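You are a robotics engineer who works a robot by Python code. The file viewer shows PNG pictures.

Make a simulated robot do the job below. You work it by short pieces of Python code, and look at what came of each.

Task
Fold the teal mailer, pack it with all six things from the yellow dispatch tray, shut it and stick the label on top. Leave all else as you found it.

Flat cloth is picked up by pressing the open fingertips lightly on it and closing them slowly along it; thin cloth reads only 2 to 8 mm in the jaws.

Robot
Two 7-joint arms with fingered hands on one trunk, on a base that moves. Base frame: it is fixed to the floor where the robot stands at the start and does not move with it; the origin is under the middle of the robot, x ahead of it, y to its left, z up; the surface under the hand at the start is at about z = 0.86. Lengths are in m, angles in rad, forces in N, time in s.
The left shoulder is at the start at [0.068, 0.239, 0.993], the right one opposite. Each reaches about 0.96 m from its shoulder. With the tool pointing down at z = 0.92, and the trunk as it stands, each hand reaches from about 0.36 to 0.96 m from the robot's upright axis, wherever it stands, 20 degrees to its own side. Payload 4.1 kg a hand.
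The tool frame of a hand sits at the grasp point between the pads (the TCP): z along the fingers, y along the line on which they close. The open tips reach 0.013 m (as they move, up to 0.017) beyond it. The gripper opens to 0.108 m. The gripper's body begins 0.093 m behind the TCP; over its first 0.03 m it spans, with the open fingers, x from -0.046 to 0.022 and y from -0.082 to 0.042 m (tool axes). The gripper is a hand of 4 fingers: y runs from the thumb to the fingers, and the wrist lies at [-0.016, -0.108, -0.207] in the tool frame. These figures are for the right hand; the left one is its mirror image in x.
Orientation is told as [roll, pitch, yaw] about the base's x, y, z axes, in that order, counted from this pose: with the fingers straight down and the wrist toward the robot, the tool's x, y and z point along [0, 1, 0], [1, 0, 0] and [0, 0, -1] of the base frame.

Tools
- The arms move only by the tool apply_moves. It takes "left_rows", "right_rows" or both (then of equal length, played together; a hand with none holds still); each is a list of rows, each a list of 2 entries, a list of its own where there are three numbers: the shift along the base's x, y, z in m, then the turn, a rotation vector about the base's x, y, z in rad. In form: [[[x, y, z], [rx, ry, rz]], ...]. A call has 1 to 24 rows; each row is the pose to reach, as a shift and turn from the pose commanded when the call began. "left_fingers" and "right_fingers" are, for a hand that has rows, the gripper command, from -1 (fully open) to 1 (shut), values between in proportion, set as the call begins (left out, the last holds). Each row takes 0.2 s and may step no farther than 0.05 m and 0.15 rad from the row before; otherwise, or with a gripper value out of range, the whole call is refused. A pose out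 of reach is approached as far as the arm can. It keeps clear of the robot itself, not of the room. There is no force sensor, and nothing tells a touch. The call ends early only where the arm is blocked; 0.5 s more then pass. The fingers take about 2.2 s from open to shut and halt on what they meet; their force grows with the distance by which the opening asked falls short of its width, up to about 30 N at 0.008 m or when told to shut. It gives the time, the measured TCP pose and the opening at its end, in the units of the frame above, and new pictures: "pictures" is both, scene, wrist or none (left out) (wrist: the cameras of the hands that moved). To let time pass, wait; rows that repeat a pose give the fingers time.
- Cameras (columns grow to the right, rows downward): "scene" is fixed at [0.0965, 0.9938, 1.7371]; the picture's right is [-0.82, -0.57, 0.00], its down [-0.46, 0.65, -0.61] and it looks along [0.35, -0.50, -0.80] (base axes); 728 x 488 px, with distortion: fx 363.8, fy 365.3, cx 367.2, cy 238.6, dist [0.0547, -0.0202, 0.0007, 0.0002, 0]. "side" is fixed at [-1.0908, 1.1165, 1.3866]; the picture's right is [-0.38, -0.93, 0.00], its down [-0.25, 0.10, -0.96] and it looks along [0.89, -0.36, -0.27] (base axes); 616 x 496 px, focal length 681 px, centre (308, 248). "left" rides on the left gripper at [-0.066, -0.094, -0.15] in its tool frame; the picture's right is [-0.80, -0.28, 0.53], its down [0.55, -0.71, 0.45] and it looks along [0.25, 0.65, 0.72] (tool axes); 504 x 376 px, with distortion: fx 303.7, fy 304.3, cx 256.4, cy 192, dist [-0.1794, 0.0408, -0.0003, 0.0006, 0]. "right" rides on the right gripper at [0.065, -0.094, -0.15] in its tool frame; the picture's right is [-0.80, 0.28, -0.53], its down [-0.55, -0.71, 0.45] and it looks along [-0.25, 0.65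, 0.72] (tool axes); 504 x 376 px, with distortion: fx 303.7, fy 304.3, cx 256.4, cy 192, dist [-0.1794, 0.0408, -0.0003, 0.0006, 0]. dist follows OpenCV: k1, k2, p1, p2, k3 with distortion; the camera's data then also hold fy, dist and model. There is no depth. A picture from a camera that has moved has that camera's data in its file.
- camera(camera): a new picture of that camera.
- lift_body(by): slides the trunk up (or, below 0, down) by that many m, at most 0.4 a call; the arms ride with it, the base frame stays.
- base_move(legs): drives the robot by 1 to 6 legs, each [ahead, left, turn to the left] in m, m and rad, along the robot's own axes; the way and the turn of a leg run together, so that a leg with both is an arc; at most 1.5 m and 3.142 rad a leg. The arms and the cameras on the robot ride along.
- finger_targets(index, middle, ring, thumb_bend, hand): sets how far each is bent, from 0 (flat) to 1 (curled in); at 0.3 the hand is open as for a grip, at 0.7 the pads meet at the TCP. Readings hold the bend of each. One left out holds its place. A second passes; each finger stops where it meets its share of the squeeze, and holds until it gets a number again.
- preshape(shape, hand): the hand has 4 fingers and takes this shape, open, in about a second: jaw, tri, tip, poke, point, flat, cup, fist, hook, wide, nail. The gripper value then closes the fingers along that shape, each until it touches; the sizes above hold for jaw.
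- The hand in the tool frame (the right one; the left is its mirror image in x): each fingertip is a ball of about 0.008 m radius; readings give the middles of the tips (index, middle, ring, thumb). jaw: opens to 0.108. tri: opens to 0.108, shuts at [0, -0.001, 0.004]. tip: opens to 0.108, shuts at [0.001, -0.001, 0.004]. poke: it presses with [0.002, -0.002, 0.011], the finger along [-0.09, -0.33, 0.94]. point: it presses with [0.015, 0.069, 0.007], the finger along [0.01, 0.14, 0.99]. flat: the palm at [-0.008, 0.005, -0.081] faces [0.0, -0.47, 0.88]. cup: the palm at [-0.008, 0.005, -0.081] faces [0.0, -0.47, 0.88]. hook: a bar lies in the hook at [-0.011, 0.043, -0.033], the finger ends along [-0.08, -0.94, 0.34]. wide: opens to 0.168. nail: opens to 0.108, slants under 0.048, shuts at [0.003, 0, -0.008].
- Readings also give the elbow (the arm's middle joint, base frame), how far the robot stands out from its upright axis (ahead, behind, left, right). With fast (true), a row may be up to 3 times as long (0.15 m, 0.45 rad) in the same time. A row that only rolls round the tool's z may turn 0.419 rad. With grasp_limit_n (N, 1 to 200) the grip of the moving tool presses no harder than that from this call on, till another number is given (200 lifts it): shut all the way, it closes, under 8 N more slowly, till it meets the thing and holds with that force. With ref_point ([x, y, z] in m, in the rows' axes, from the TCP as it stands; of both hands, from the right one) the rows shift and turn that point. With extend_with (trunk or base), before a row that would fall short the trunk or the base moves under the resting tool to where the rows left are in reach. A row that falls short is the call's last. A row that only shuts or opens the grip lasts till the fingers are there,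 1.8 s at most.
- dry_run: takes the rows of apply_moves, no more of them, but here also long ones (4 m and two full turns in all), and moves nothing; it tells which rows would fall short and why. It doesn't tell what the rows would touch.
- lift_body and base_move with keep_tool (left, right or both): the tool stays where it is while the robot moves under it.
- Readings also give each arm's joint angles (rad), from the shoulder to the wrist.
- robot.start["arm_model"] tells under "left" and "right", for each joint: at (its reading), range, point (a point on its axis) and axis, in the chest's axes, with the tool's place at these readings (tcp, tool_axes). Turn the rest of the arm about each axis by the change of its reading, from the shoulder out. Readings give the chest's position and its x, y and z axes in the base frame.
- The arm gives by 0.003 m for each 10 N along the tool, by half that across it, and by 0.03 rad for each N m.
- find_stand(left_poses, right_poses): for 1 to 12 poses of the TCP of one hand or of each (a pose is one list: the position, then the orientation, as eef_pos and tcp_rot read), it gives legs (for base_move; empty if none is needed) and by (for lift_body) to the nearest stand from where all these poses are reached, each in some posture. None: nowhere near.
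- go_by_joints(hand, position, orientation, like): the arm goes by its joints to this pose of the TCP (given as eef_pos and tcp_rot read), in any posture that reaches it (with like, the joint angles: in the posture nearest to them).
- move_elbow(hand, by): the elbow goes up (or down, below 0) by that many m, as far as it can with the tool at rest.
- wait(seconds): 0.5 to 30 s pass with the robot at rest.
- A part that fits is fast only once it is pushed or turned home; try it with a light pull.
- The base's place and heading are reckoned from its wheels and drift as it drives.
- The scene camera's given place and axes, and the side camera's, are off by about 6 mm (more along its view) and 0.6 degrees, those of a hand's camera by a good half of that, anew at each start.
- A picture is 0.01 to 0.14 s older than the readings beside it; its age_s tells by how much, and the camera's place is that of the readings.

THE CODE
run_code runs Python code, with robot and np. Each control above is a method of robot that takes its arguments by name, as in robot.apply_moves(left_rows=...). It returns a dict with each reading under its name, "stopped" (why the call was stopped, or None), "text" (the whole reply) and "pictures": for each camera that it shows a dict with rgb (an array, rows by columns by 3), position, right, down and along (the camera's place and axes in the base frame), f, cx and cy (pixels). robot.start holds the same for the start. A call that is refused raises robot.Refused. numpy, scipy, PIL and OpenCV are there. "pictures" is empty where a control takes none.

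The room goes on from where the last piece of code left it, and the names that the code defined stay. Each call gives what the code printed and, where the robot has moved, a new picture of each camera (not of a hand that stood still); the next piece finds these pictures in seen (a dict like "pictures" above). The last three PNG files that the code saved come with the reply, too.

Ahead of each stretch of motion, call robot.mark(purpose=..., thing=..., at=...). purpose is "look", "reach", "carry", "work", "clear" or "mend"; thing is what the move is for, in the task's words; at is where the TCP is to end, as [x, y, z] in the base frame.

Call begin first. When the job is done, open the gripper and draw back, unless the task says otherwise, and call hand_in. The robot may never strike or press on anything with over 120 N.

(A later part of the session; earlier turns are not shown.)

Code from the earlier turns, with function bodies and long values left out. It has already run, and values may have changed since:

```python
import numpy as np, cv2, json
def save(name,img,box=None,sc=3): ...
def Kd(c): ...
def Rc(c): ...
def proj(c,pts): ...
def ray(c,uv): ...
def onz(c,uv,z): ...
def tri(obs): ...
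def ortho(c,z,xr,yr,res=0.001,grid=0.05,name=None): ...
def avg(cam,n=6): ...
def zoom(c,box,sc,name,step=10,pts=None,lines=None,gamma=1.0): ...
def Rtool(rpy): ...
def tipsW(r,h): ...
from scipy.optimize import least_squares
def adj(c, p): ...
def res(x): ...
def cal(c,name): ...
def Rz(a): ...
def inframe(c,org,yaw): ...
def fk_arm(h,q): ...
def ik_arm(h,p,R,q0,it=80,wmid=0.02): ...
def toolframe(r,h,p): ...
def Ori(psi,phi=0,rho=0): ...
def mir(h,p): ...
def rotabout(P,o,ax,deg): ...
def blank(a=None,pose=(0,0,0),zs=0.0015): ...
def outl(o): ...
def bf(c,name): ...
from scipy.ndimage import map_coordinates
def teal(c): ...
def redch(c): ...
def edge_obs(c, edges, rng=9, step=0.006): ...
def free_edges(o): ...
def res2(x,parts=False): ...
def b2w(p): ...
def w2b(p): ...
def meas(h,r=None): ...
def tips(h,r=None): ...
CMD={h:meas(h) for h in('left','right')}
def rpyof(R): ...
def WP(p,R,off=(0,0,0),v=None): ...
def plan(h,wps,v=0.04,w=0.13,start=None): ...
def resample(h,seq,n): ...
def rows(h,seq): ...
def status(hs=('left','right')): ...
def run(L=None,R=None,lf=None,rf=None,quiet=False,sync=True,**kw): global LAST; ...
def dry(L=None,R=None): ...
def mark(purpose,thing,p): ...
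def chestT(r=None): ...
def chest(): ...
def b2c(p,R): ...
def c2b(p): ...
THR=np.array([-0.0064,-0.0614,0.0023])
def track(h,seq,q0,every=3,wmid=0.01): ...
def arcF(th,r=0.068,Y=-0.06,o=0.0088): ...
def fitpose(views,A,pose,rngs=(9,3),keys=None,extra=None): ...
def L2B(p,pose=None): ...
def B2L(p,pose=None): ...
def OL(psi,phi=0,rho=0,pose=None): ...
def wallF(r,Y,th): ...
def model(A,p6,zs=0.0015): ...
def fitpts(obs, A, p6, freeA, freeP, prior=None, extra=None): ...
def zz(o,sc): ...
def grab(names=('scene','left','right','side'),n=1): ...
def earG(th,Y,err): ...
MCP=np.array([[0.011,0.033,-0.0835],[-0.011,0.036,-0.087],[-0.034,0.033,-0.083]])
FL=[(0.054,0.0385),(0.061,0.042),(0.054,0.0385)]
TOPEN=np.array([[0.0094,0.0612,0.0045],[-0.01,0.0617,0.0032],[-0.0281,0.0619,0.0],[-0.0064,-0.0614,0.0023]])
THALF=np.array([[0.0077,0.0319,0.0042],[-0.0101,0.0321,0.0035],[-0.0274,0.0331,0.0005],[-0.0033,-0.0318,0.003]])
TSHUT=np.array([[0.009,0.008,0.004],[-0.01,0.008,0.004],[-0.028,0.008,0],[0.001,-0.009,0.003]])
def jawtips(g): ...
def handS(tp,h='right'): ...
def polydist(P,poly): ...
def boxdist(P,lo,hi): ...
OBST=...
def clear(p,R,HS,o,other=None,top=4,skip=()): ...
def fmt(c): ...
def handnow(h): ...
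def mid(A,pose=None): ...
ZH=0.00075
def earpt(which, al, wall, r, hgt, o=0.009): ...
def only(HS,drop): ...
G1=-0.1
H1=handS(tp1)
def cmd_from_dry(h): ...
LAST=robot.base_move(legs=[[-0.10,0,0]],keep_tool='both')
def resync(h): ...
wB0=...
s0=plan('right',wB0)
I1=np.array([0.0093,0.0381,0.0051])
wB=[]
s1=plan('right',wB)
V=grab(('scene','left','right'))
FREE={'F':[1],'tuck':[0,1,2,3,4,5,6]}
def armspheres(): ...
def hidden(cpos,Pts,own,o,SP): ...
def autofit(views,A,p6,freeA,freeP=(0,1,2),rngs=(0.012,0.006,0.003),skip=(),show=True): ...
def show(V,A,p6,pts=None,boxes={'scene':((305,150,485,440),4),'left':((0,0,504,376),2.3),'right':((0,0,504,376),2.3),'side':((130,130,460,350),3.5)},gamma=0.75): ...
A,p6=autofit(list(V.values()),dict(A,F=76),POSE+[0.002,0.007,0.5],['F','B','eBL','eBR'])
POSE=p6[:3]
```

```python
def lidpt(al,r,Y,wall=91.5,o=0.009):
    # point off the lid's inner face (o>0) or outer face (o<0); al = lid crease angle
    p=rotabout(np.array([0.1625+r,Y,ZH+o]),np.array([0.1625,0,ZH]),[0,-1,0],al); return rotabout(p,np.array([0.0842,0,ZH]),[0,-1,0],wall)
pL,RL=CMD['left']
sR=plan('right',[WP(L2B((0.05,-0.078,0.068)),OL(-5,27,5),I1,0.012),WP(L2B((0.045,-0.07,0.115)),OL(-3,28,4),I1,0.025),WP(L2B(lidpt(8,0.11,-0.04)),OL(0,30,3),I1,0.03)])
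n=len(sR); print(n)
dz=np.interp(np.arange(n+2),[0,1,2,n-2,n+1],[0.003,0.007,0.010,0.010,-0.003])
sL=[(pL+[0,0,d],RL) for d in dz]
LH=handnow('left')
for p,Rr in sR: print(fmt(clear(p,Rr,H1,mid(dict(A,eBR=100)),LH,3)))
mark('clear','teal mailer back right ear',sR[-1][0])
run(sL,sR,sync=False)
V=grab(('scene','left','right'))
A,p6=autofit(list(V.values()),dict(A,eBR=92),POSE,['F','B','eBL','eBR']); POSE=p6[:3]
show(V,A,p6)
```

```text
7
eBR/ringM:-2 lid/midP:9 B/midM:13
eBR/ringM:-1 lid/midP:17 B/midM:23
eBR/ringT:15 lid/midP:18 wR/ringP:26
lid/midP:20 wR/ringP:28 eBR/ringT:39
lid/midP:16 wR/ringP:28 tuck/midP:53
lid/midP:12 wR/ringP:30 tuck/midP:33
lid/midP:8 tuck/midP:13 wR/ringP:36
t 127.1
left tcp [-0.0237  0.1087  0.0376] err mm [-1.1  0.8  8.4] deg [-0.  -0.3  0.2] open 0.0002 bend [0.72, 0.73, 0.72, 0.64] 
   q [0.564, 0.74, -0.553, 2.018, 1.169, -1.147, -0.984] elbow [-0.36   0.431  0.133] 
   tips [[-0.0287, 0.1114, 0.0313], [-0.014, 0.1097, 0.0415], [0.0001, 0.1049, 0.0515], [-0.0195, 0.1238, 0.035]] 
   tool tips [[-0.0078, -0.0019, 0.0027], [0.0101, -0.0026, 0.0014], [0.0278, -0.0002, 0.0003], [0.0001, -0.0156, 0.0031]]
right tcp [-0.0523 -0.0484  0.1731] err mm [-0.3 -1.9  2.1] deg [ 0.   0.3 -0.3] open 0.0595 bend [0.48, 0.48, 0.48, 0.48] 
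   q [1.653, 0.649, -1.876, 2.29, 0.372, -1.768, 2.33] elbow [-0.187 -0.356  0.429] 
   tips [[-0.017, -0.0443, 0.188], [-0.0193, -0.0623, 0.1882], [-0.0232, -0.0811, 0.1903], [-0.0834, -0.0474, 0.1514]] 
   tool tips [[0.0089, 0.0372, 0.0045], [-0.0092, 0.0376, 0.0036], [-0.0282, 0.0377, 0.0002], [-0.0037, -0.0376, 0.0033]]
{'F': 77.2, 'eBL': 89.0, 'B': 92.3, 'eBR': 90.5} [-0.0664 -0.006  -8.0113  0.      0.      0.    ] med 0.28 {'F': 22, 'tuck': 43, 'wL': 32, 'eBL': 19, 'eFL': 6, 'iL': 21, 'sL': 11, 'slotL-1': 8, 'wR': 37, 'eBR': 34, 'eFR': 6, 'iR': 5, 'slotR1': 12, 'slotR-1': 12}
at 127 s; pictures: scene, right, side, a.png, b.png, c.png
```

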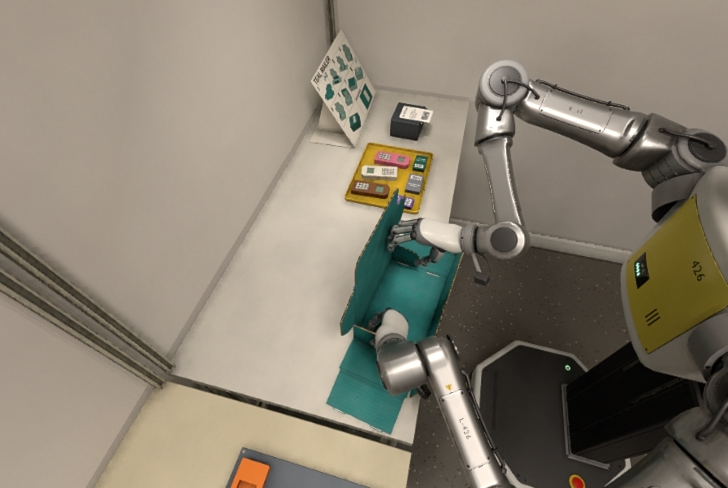

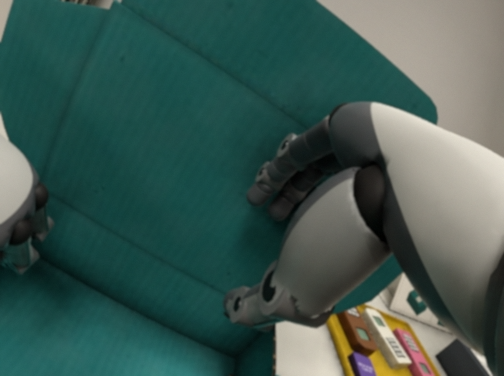

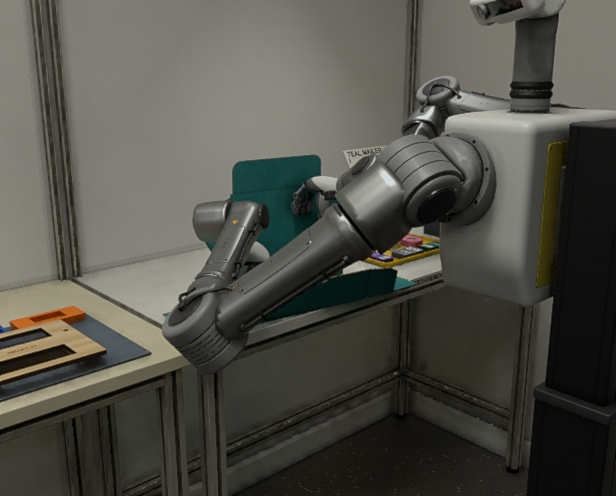

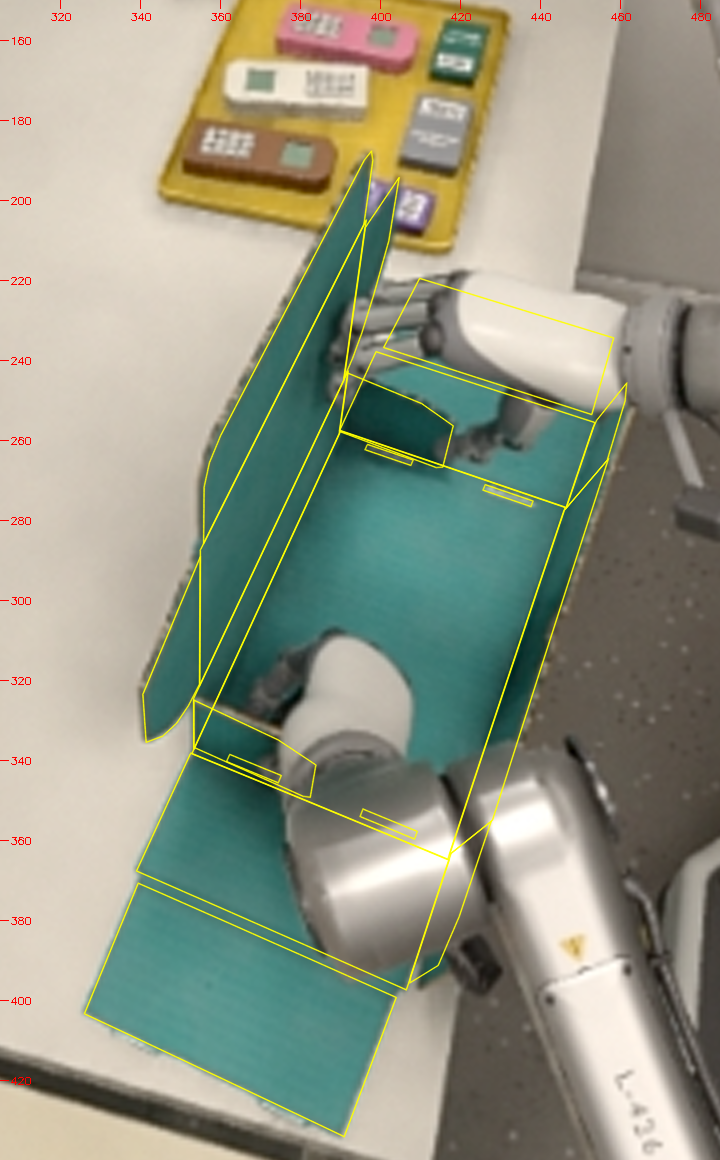

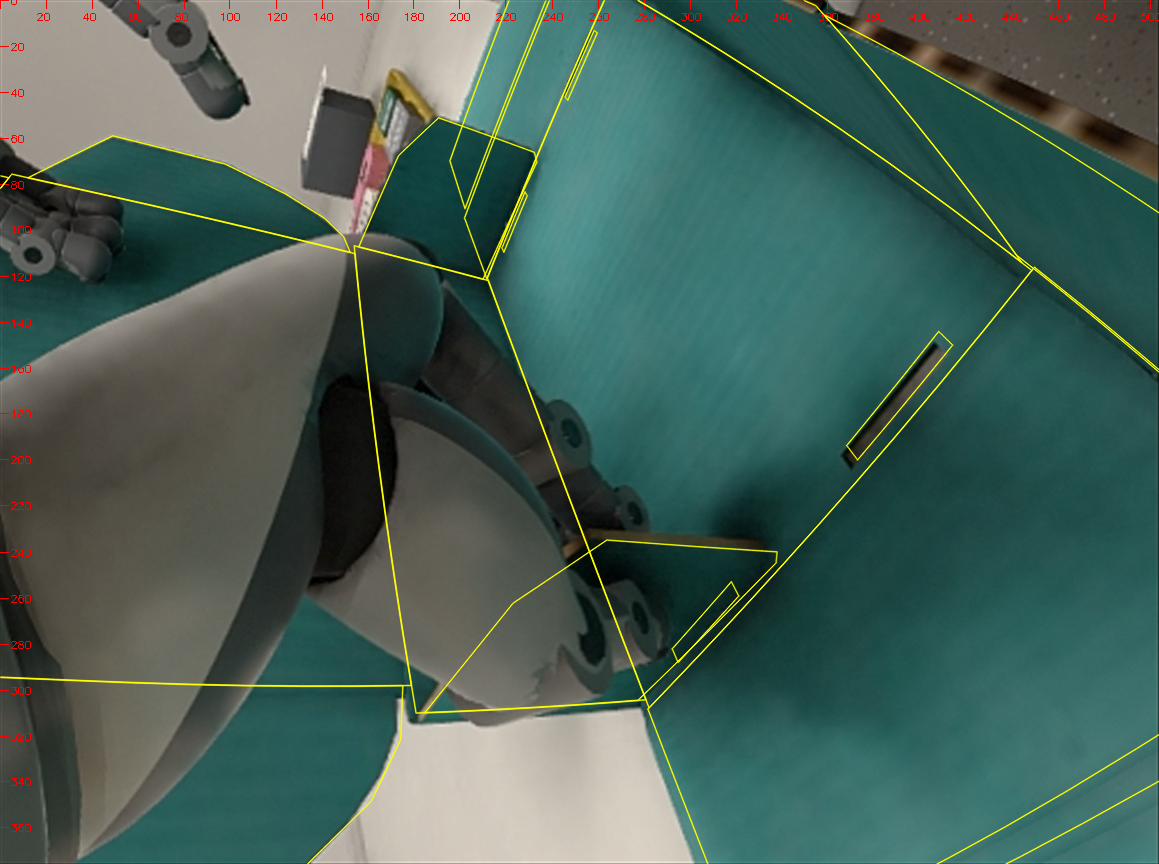

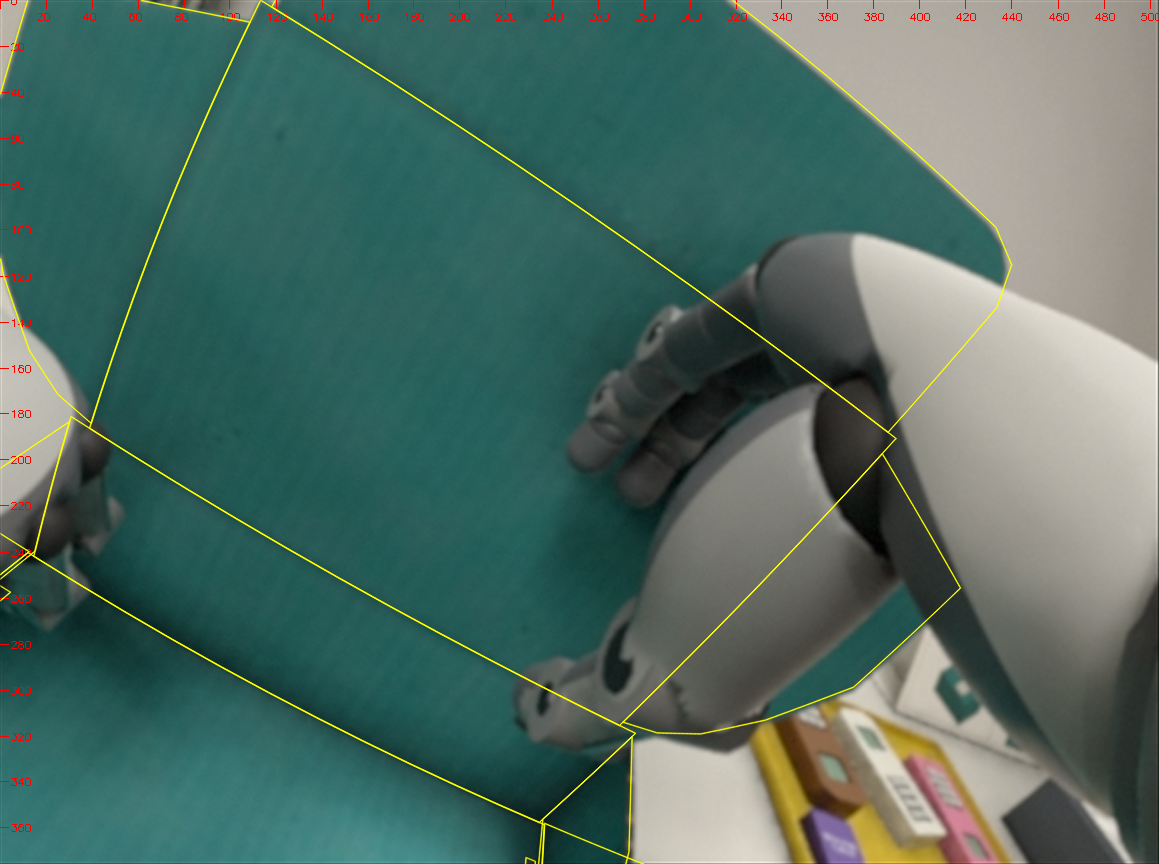

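```python
print(TOPEN,THALF,TSHUT,OBST)
V=grab(('scene','left','right'),3)
show(V,A,POSE)
status()
```

```text
[[ 0.0094  0.0612  0.0045]
 [-0.01    0.0617  0.0032]
 [-0.0281  0.0619  0.    ]
 [-0.0064 -0.0614  0.0023]] [[ 0.0077  0.0319  0.0042]
 [-0.0101  0.0321  0.0035]
 [-0.0274  0.0331  0.0005]
 [-0.0033 -0.0318  0.003 ]] [[ 0.009  0.008  0.004]
 [-0.01   0.008  0.004]
 [-0.028  0.008  0.   ]
 [ 0.001 -0.009  0.003]] {'table': ([-0.1495, -1.2, -0.026], [0.45, 0.301, 0]), 'tray': ([-0.05, -0.63, 0], [0.2, -0.325, 0.027]), 'disp': ([0.02, -0.83, 0], [0.13, -0.7, 0.076]), 'nb': ([-0.15, 0.317, -0.03], [0.45, 1.2, -0.004]), 'nbobj': ([-0.11, 0.45, 0], [0.25, 1.2, 0.04])}
left tcp [-0.0237  0.1087  0.0376] err mm [-1.1  0.8  8.4] deg [-0.  -0.3  0.2] open 0.0002 bend [0.72, 0.73, 0.72, 0.64] 
   q [0.564, 0.74, -0.553, 2.018, 1.169, -1.147, -0.984] elbow [-0.36   0.431  0.133] 
   tips [[-0.0287, 0.1114, 0.0313], [-0.014, 0.1097, 0.0415], [0.0001, 0.1049, 0.0515], [-0.0195, 0.1238, 0.035]] 
   tool tips [[-0.0078, -0.0019, 0.0027], [0.0101, -0.0026, 0.0014], [0.0278, -0.0002, 0.0003], [0.0001, -0.0156, 0.0031]]
right tcp [-0.0523 -0.0484  0.1731] err mm [-0.3 -1.9  2.1] deg [ 0.   0.3 -0.3] open 0.0595 bend [0.48, 0.48, 0.48, 0.48] 
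   q [1.653, 0.649, -1.876, 2.29, 0.372, -1.768, 2.33] elbow [-0.187 -0.356  0.429] 
   tips [[-0.017, -0.0443, 0.188], [-0.0193, -0.0623, 0.1882], [-0.0232, -0.0811, 0.1903], [-0.0834, -0.0474, 0.1514]] 
   tool tips [[0.0089, 0.0372, 0.0045], [-0.0092, 0.0376, 0.0036], [-0.0282, 0.0377, 0.0002], [-0.0037, -0.0376, 0.0033]]
at 127 s; pictures: a.png, b.png, c.png
```

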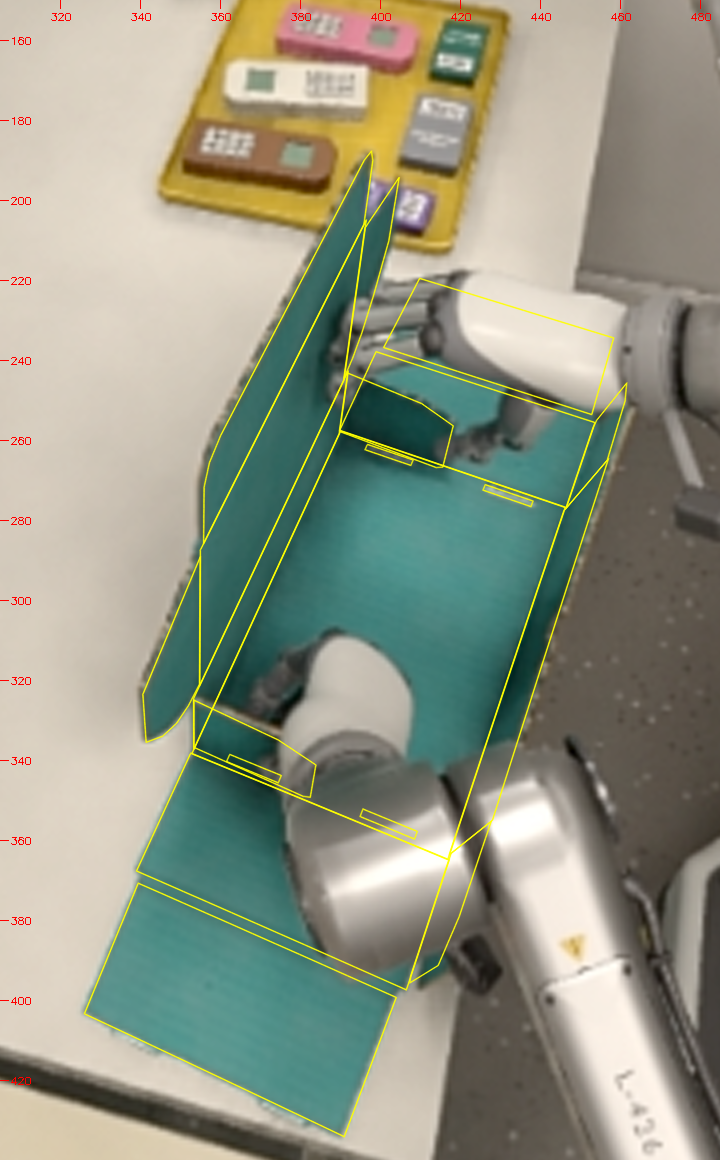

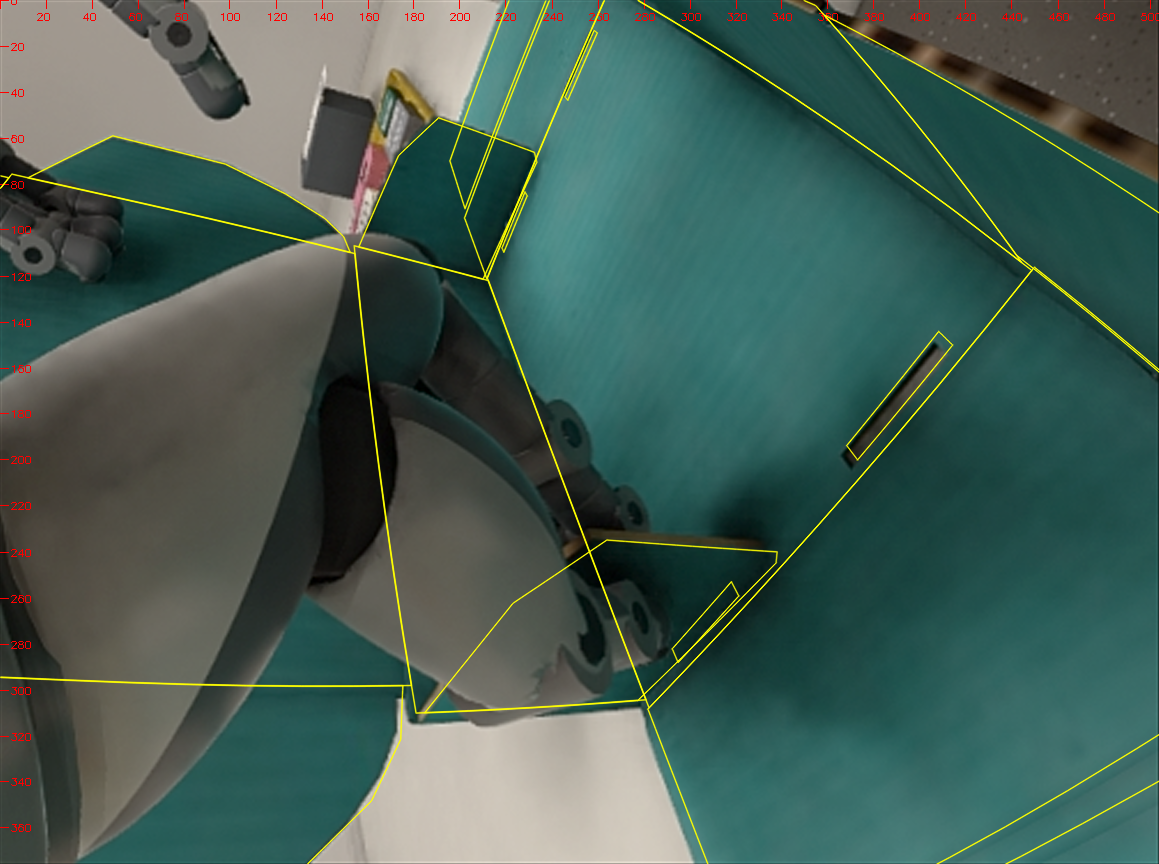

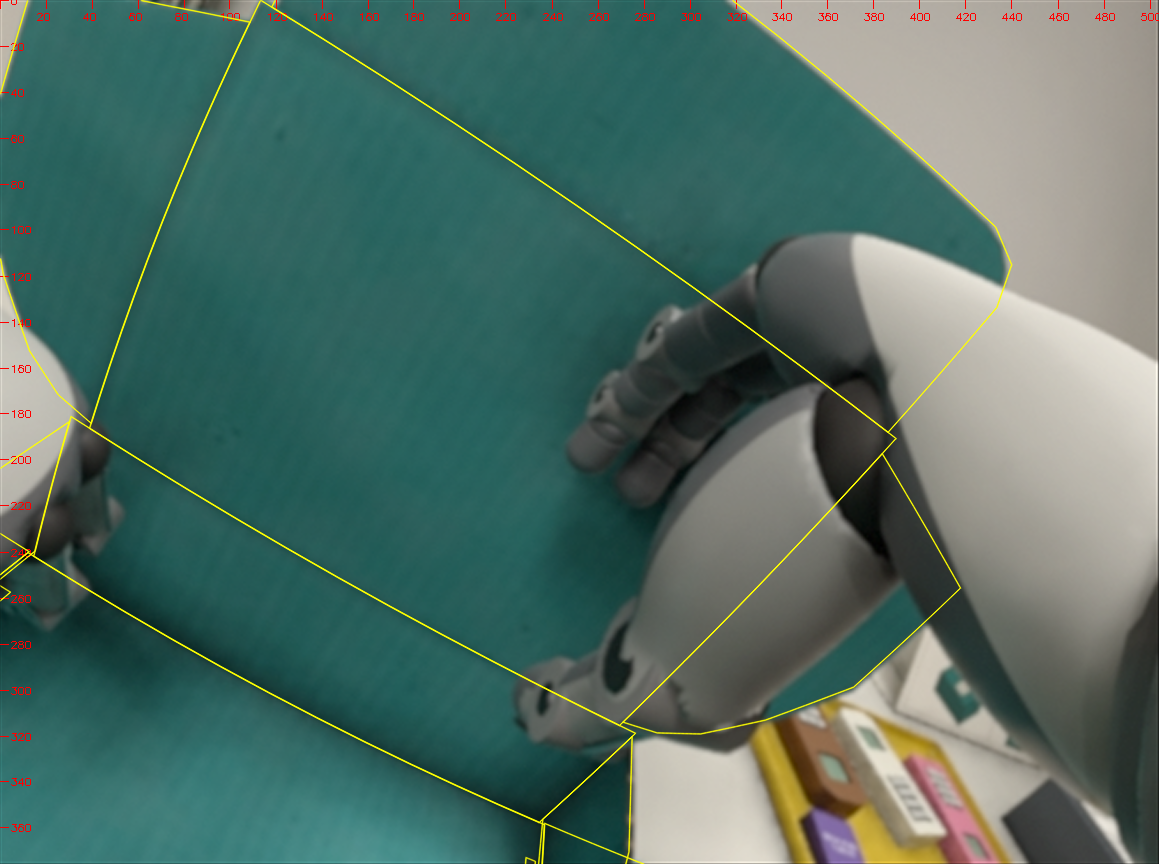

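```python
IO=TOPEN[0].copy()
HL=handnow('left')
def chk(seq,HS,Afun,other=None,every=1,skip=(),pose=None):
    for i,(p,R) in enumerate(seq):
        if i%every and i!=len(seq)-1: continue
        a=Afun(i) if callable(Afun) else Afun
        print(i,p.round(3),fmt(clear(p,R,HS,mid(a,pose),other,top=5,skip=skip)))
w1=[WP(L2B(lidpt(al,0.11,Y)),OL(0,30,3),I1,v=0.018) for al,Y in ((0,-0.036),(-10,-0.03),(-20,-0.03))]
s1=plan('right',w1)
HS1=handS(np.array(LAST['right_fingertips']))
als=np.linspace(0,-20,len(s1))
chk(s1,HS1,lambda i:dict(A,lid=als[i]),HL)
dry(R=s1)
print(MCP,FL)
HSO=handS(TOPEN)
for n in ('idx','mid','ring'):
    i=[k for k,x in enumerate(HSO[2]) if x==n+'M'][0]; print(n,'pip',HSO[0][i].round(4))
HS8=handS(jawtips(-0.15))
for n in ('idx','mid','ring'):
    i=[k for k,x in enumerate(HS8[2]) if x==n+'M'][0]; print(n,'pip',HS8[0][i].round(4))
print(jawtips(-0.15))
```

```text
0 [-0.038 -0.056  0.174] lid/midP:-9 tuck/midP:0 wR/ringP:33 B/thT:97 eBR/thT:108
1 [-0.028 -0.054  0.174] lid/midP:-5 tuck/midP:2 wR/ringP:36 B/thT:91 eBR/thT:109
2 [-0.018 -0.053  0.174] lid/midT:-2 tuck/midP:4 wR/ringP:40 B/thT:84 eBR/thT:110
3 [-0.009 -0.054  0.173] lid/midT:-2 tuck/midP:7 wR/ringP:41 B/thT:78 eBR/thT:108
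4 [ 0.001 -0.055  0.171] lid/midT:-2 tuck/midP:10 wR/ringP:43 B/thT:71 eBR/thT:107
every row is in reach
right fingertips at the last pose, as now bent (base frame): [[0.393, 0.572, 1.047], [0.398, 0.554, 1.046], [0.4, 0.536, 1.049], [0.332, 0.546, 1.01]]
[[ 0.011   0.033  -0.0835]
 [-0.011   0.036  -0.087 ]
 [-0.034   0.033  -0.083 ]] [(0.054, 0.0385), (0.061, 0.042), (0.054, 0.0385)]
idx pip [ 0.0101  0.0513 -0.0327]
mid pip [-0.0104  0.0718 -0.0376]
ring pip [-0.0305  0.0632 -0.0384]
idx pip [ 0.0093  0.0503 -0.0324]
mid pip [-0.0104  0.0618 -0.0317]
ring pip [-0.0301  0.0561 -0.0343]
[[ 0.0081  0.0386  0.0043]
 [-0.0101  0.0388  0.0034]
 [-0.0276  0.0396  0.0004]
 [-0.004  -0.0385  0.0028]]
at 127 s; pictures: scene, side
```

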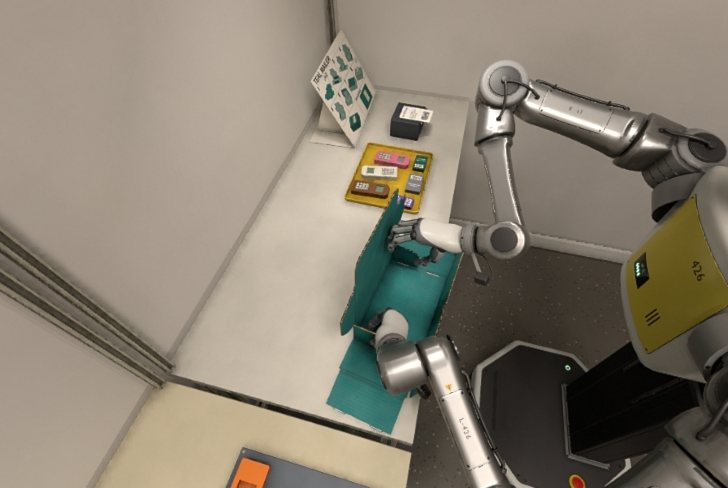

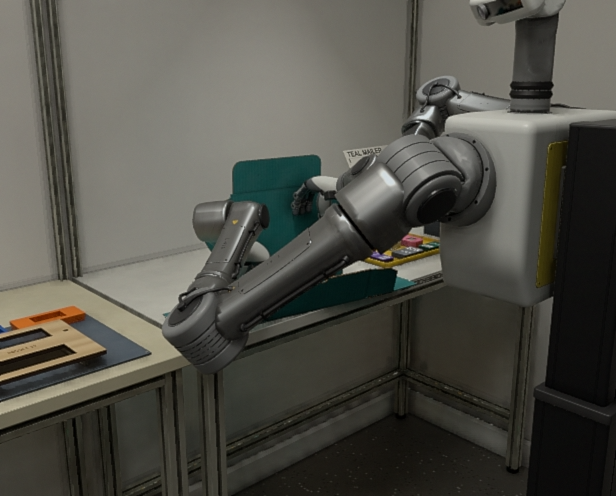

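```python
mark('work','mailer lid (lean it back, out of the side walls\' way)',s1[-1][0])
run(R=s1)
V=grab(('scene','left','right'),2)
A1,p6=autofit(list(V.values()),dict(A,lid=-20),POSE,['F','B','lid','eBL','eBR'])
show(V,A1,p6)
```

```text
t 128.6
right tcp [ 0.0001 -0.0562  0.1725] err mm [-0.5 -0.8  1.4] deg [-0.1  0.1  0.1] open 0.0592 bend [0.48, 0.49, 0.48, 0.48] 
   q [1.651, 0.682, -1.888, 2.15, 0.342, -1.606, 2.269] elbow [-0.193 -0.368  0.435] 
   tips [[0.0353, -0.0518, 0.1875], [0.0316, -0.0701, 0.187], [0.0294, -0.0886, 0.1899], [-0.0309, -0.0555, 0.1507]] 
   tool tips [[0.0089, 0.0372, 0.0045], [-0.0097, 0.0359, 0.0034], [-0.0282, 0.0377, 0.0002], [-0.0037, -0.0376, 0.0033]]
{'F': 77.2, 'eBL': 89.4, 'B': 92.2, 'eBR': 89.2, 'lid': -14.4} [-0.0571 -0.0117 -4.1417  0.      0.      0.    ] med 0.35 {'F': 16, 'tuck': 50, 'wL': 33, 'eBL': 16, 'eFL': 8, 'iL': 19, 'sL': 14, 'slotL-1': 8, 'wR': 34, 'eBR': 30, 'iR': 5, 'sR': 3, 'slotR1': 12, 'slotR-1': 12}
at 129 s; pictures: scene, right, side, a.png, b.png, c.png
```

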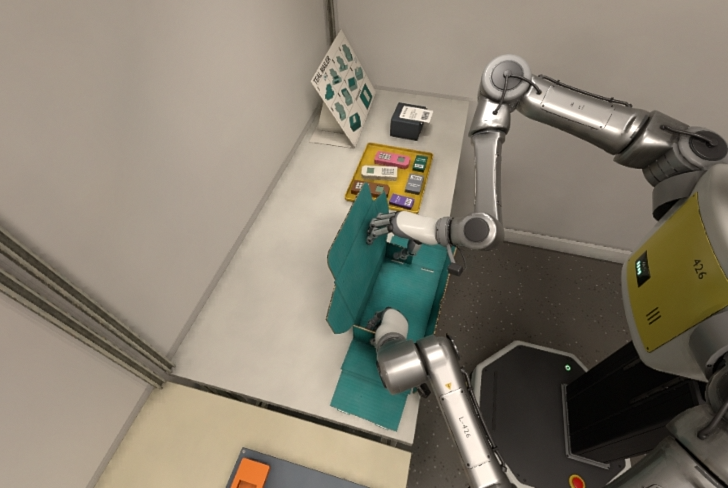

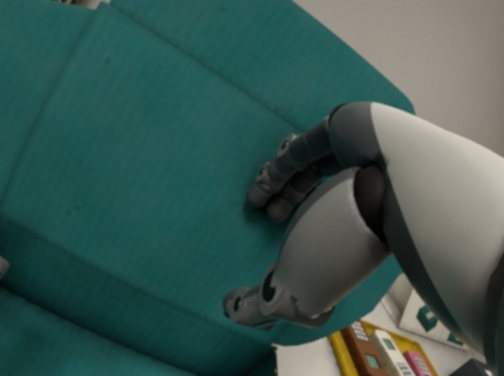

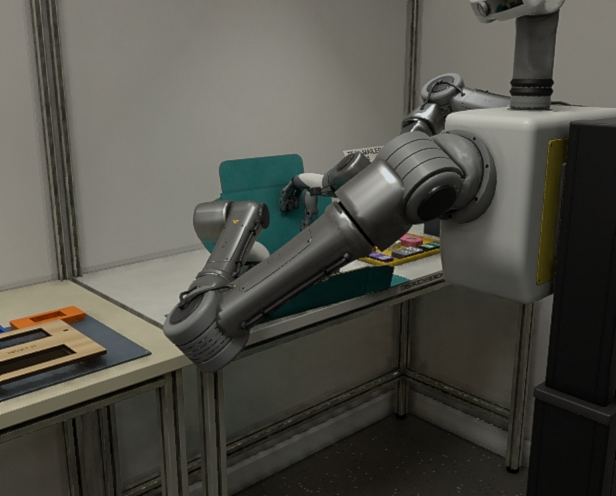

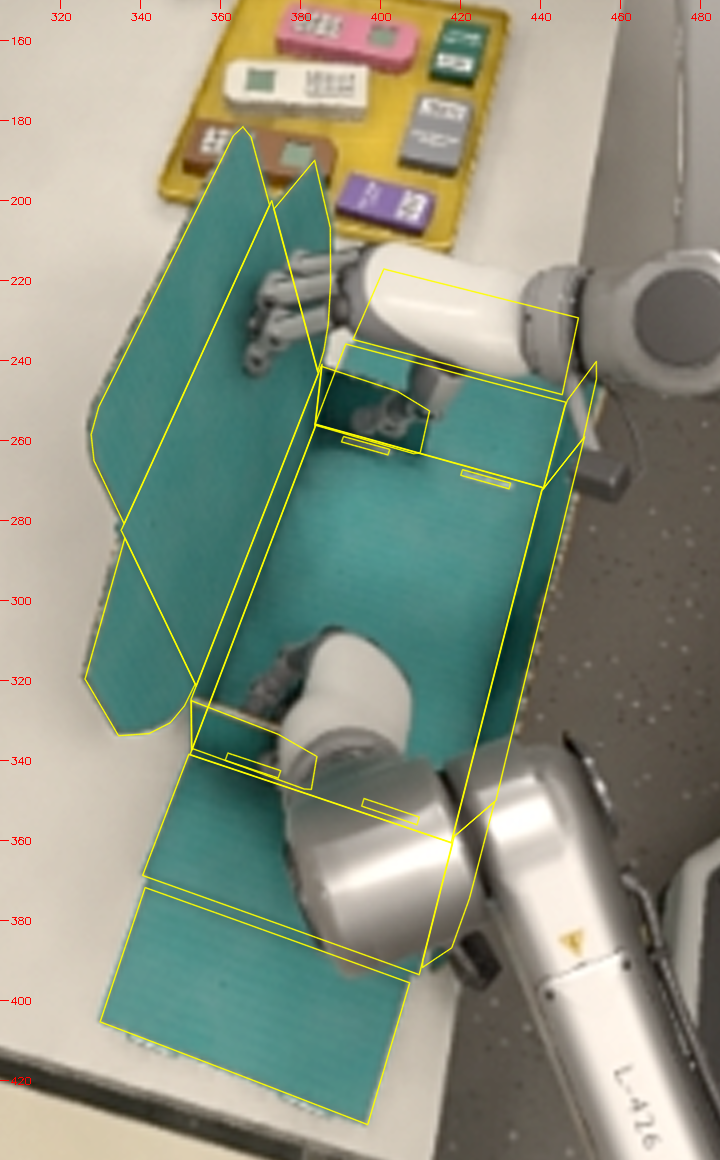

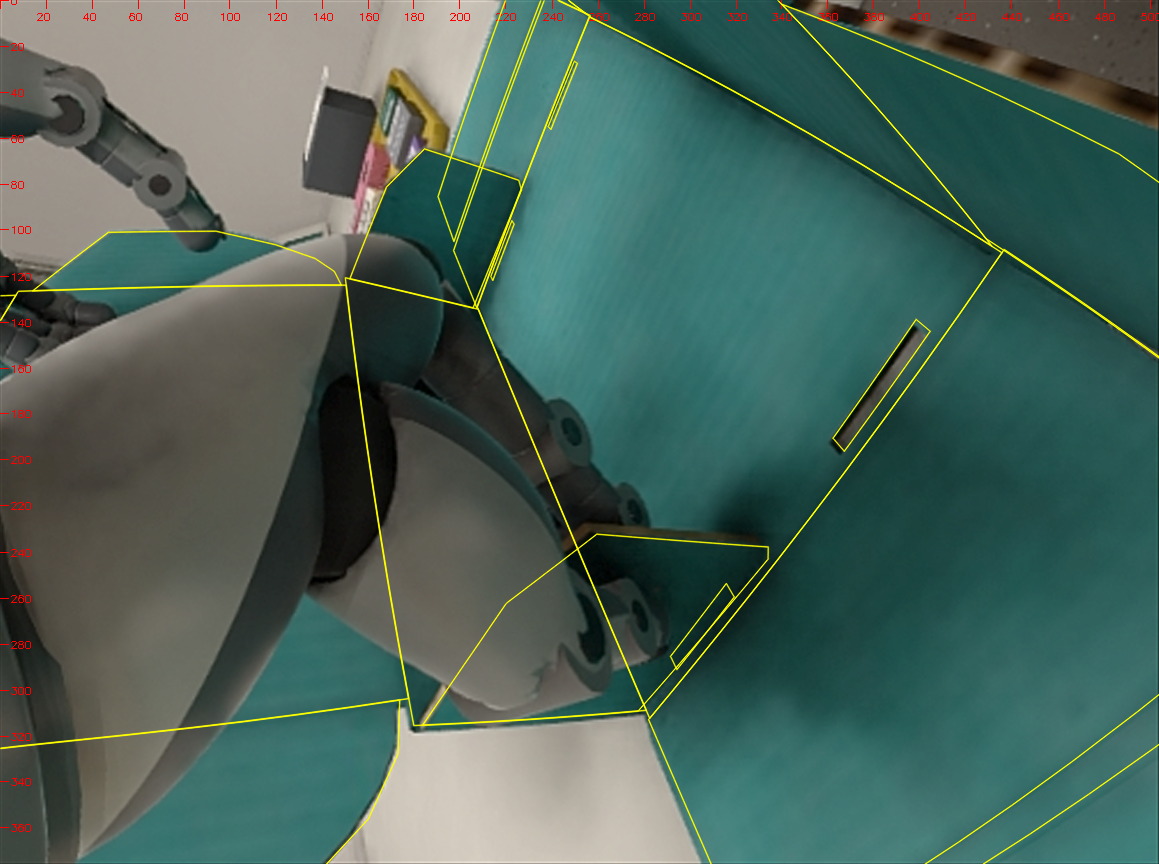

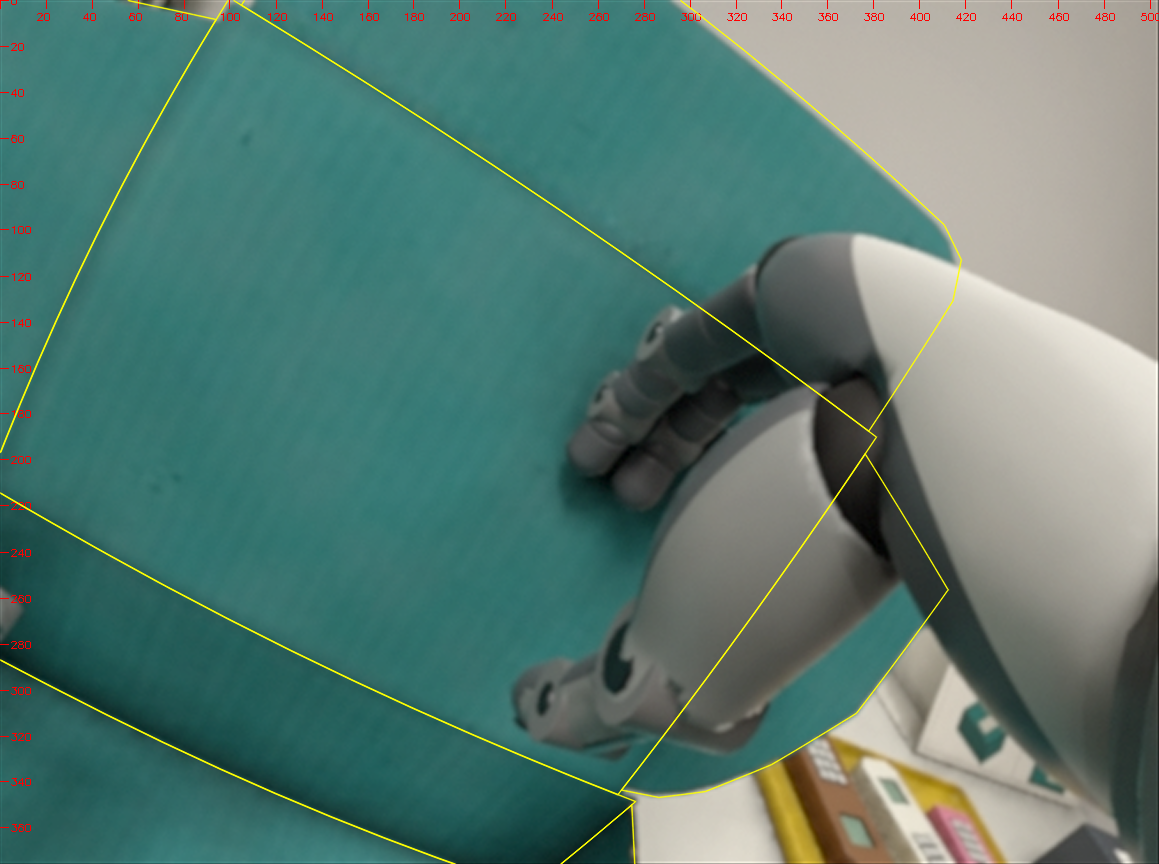

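```python
A=dict(A1); POSE=np.array(p6[:3]); A['lid']=-8
PIV=L2B([0.0842,0.1295,0]); print(PIV)
def posey(y):  # pose swivelled about the pinched ear's hinge
    q=PIV-Rz(np.radians(y))@np.array([0.0842,0.1295,0]); return np.array([q[0],q[1],y])
y0=POSE[2]
arc=[(-14,77,0.0,-8),(0,78,0,-8),(25,82,0,-6),(50,82,0,-4),(75,80,0,-2),(100,78,0,0),(125,76,0,3),(145,75,0,5),(163,74,-0.8,7),(177,73,-2.0,8),(178,70,-4.3,8)]
def earw(al,wl,dy,rho,psi=82,phi=45):
    ps=posey(y0+dy); hg=0.017
    return WP(L2B(earpt('FR',al,wl,0.06,hg,0.009+(0.001 if al>170 else 0)),ps),OL(psi,phi,rho,ps),THR,v=0.03 if dy>-3 else 0.012),ps
HSO=handS(TOPEN)
for al,wl,dy,rho in arc:
    w,ps=earw(al,wl,dy,rho); p=w[0]-w[1]@w[2]
    print(al,w[0].round(3),fmt(clear(p,w[1],HSO,mid(dict(A,F=wl,eFR=max(al,0)),ps),HL,top=6)))
w0=earw(*arc[0])[0]
cur=CMD['right'][0]+CMD['right'][1]@THR
app=[WP(cur+[-0.035,-0.015,0.0],OL(8,32,2),THR,v=0.035),WP([-0.15,-0.17,0.135],OL(62,42,-4),THR),WP(w0[0]+[-0.012,-0.002,0.075],OL(78,45,-7),THR),WP(w0[0],w0[1],THR,v=0.035)]
s2=plan('right',app); print(len(s2))
chk(s2,HSO,A,HL)
s3=plan('right',[earw(*a)[0] for a in arc[1:]],start=s2[-1]); print(len(s3))
dry(R=s2+s3)
```

```text
[0.0362 0.1114 0.    ]
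-14 [-0.181 -0.189  0.012] F/idxT:14 eFR/thT:14 sR/thT:19 table/thT:26 iR/thT:36 base/thT:52
0 [-0.167 -0.194  0.016] eFR/thT:0 sR/thT:10 F/idxT:14 table/thT:15 iR/thT:26 base/thT:51
25 [-0.14  -0.194  0.02 ] eFR/thT:0 sR/thT:10 table/thT:12 F/idxT:26 iR/thT:26 base/thT:50
50 [-0.116 -0.183  0.023] eFR/thT:0 sR/thT:14 table/thT:15 iR/thD:39 base/thT:39 F/idxT:45
75 [-0.101 -0.163  0.027] eFR/thT:0 sR/thT:18 table/thT:19 base/thT:25 eBR/thT:34 F/thD:52
100 [-0.095 -0.137  0.03 ] eFR/thT:0 base/thT:20 sR/thT:21 table/thT:22 eBR/thT:24 F/thB:48
125 [-0.1   -0.111  0.03 ] eFR/thT:0 base/thT:21 table/thT:22 sR/thT:33 eBR/thP:35 F/thB:40
145 [-0.111 -0.093  0.028] eFR/thT:0 base/thT:18 table/thT:20 F/thB:31 sR/thD:45 eBR/thB:51
163 [-0.129 -0.079  0.024] eFR/thT:0 base/thT:15 table/thT:16 F/thP:17 sR/thP:51 hand/ringT:61
177 [-0.145 -0.07   0.021] eFR/thT:1 F/thT:4 base/thT:11 table/thT:13 sR/thP:52 hand/ringT:57
178 [-0.154 -0.062  0.021] eFR/thT:1 F/thT:3 base/thT:11 table/thT:13 hand/ringT:53 sR/thP:53
14
0 [-0.018 -0.057  0.172] lid/ringM:-8 tuck/midP:1 wR/ringP:39 B/thT:99 eBR/thT:101
1 [-0.036 -0.06   0.173] lid/ringT:5 tuck/midM:19 wR/ringM:46 F/thT:89 eBR/thT:101
2 [-0.048 -0.068  0.174] lid/ringT:15 tuck/midM:30 wR/ringM:48 F/thT:83 eBR/thT:95
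3 [-0.061 -0.077  0.175] lid/ringT:26 tuck/ringM:40 wR/ringT:52 F/thT:77 eFR/thT:86
4 [-0.074 -0.086  0.176] lid/ringT:40 tuck/ringM:51 wR/ringT:58 F/thT:71 eFR/thT:76
5 [-0.087 -0.096  0.176] lid/ringT:55 tuck/ringT:63 F/thT:66 eFR/thT:68 wR/ringT:68
6 [-0.102 -0.106  0.177] F/thT:61 eFR/thT:62 lid/ringT:71 tuck/ringT:77 wR/ringT:79
7 [-0.117 -0.117  0.177] eFR/thT:59 F/thT:60 lid/ringT:88 wR/ringT:93 tuck/ringT:94
8 [-0.132 -0.129  0.177] eFR/thT:57 F/thT:62 lid/ringT:107 wR/ringT:109 eBR/thT:111
9 [-0.16  -0.138  0.155] eFR/thT:31 F/thT:50 sR/thT:103 table/thT:105 iR/thT:111
10 [-0.188 -0.148  0.132] eFR/thT:19 F/thT:55 sR/thT:85 table/thT:89 iR/thT:91
11 [-0.185 -0.147  0.107] eFR/thT:11 F/thT:53 sR/thT:61 table/thT:66 iR/thT:69
12 [-0.182 -0.147  0.082] eFR/thT:13 F/idxT:37 sR/thT:38 table/thT:43 iR/thT:49
13 [-0.179 -0.146  0.056] F/idxT:14 eFR/thT:15 sR/thT:19 table/thT:26 iR/thT:36
11
every row is in reach
right fingertips at the last pose, as now bent (base frame): [[0.198, 0.566, 0.952], [0.217, 0.567, 0.948], [0.235, 0.569, 0.951], [0.214, 0.514, 0.898]]
at 129 s; pictures: scene, side
```

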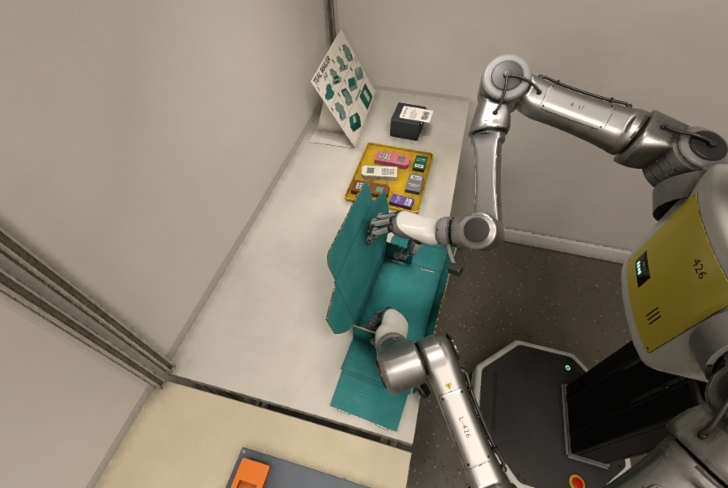

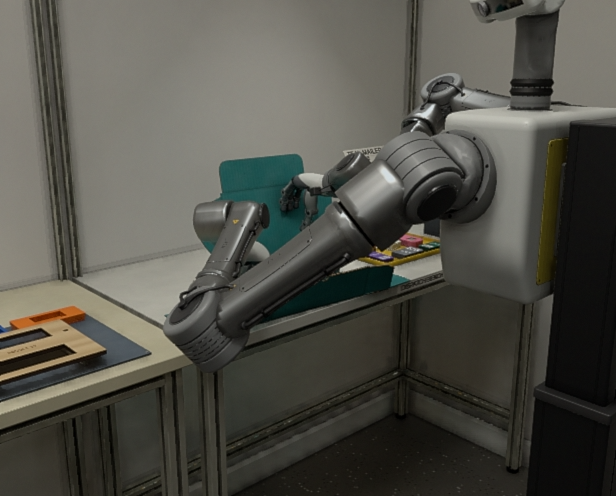

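```python
def earw(al,wl,dy,rho,psi=82,phi=45,ps=None,r=0.06):
    ps=posey(y0+dy) if ps is None else ps; hg=float(np.interp(al,[0,60,120,175],[0.019,0.024,0.024,0.017]))
    return WP(L2B(earpt('FR',al,wl,r,hg,0.009+(0.001 if al>170 else 0)),ps),OL(psi,phi,rho,ps),THR,v=0.03 if dy>-3 else 0.012),ps
w0=earw(*arc[0])[0]
app=[WP(cur+[-0.04,-0.012,0.0],OL(8,32,2),THR,v=0.035),WP([-0.15,-0.17,0.125],OL(62,42,-4),THR),WP(w0[0]+[-0.014,-0.002,0.073],OL(76,45,-7),THR),WP(w0[0],w0[1],THR,v=0.035)]
s2=plan('right',app)
mark('reach','front right ear of the mailer',s2[-1][0])
s3=plan('right',[earw(*a)[0] for a in arc[1:6]],start=s2[-1])
ok=run(R=s2,rf=-1,quiet=True)
mark('work','front right ear of the mailer (fold in)',s3[-1][0])
if ok: run(R=s3)
V=grab(('scene','left','right'),2)
A1,p6=autofit(list(V.values()),dict(A,eFR=100,F=78),POSE,['F','B','lid','eBL','eBR','eFR'])
show(V,A1,p6)
```

```text
t 135.0
right tcp [-0.0933 -0.0955  0.0825] err mm [ 0.3 -0.6  0.6] deg [ 0.1 -0.  -0.1] open 0.1064 bend [0.31, 0.3, 0.3, 0.3] 
   q [0.508, 0.853, -0.813, 1.695, -0.695, 0.602, 1.571] elbow [-0.382 -0.524  0.141] 
   tips [[-0.0922, -0.0485, 0.1228], [-0.0741, -0.0519, 0.1233], [-0.0567, -0.0569, 0.127], [-0.0949, -0.138, 0.0374]] 
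   tool tips [[0.0089, 0.0612, 0.0043], [-0.0096, 0.0619, 0.0043], [-0.0276, 0.0637, 0.0008], [-0.0074, -0.0615, 0.0022]]
{'F': 79.3, 'eBL': 87.0, 'B': 91.7, 'eBR': 90.5, 'lid': -0.5, 'eFR': 108.6} [-0.0517 -0.0153 -1.6035  0.      0.      0.    ] med 0.36 {'F': 24, 'tuck': 47, 'wL': 33, 'eBL': 25, 'eFL': 18, 'iL': 23, 'sL': 23, 'slotL1': 3, 'slotL-1': 8, 'wR': 23, 'eBR': 33, 'eFR': 32, 'iR': 14, 'sR': 6, 'slotR1': 10, 'slotR-1': 3}
at 135 s; pictures: scene, right, side, a.png, b.png, c.png
```

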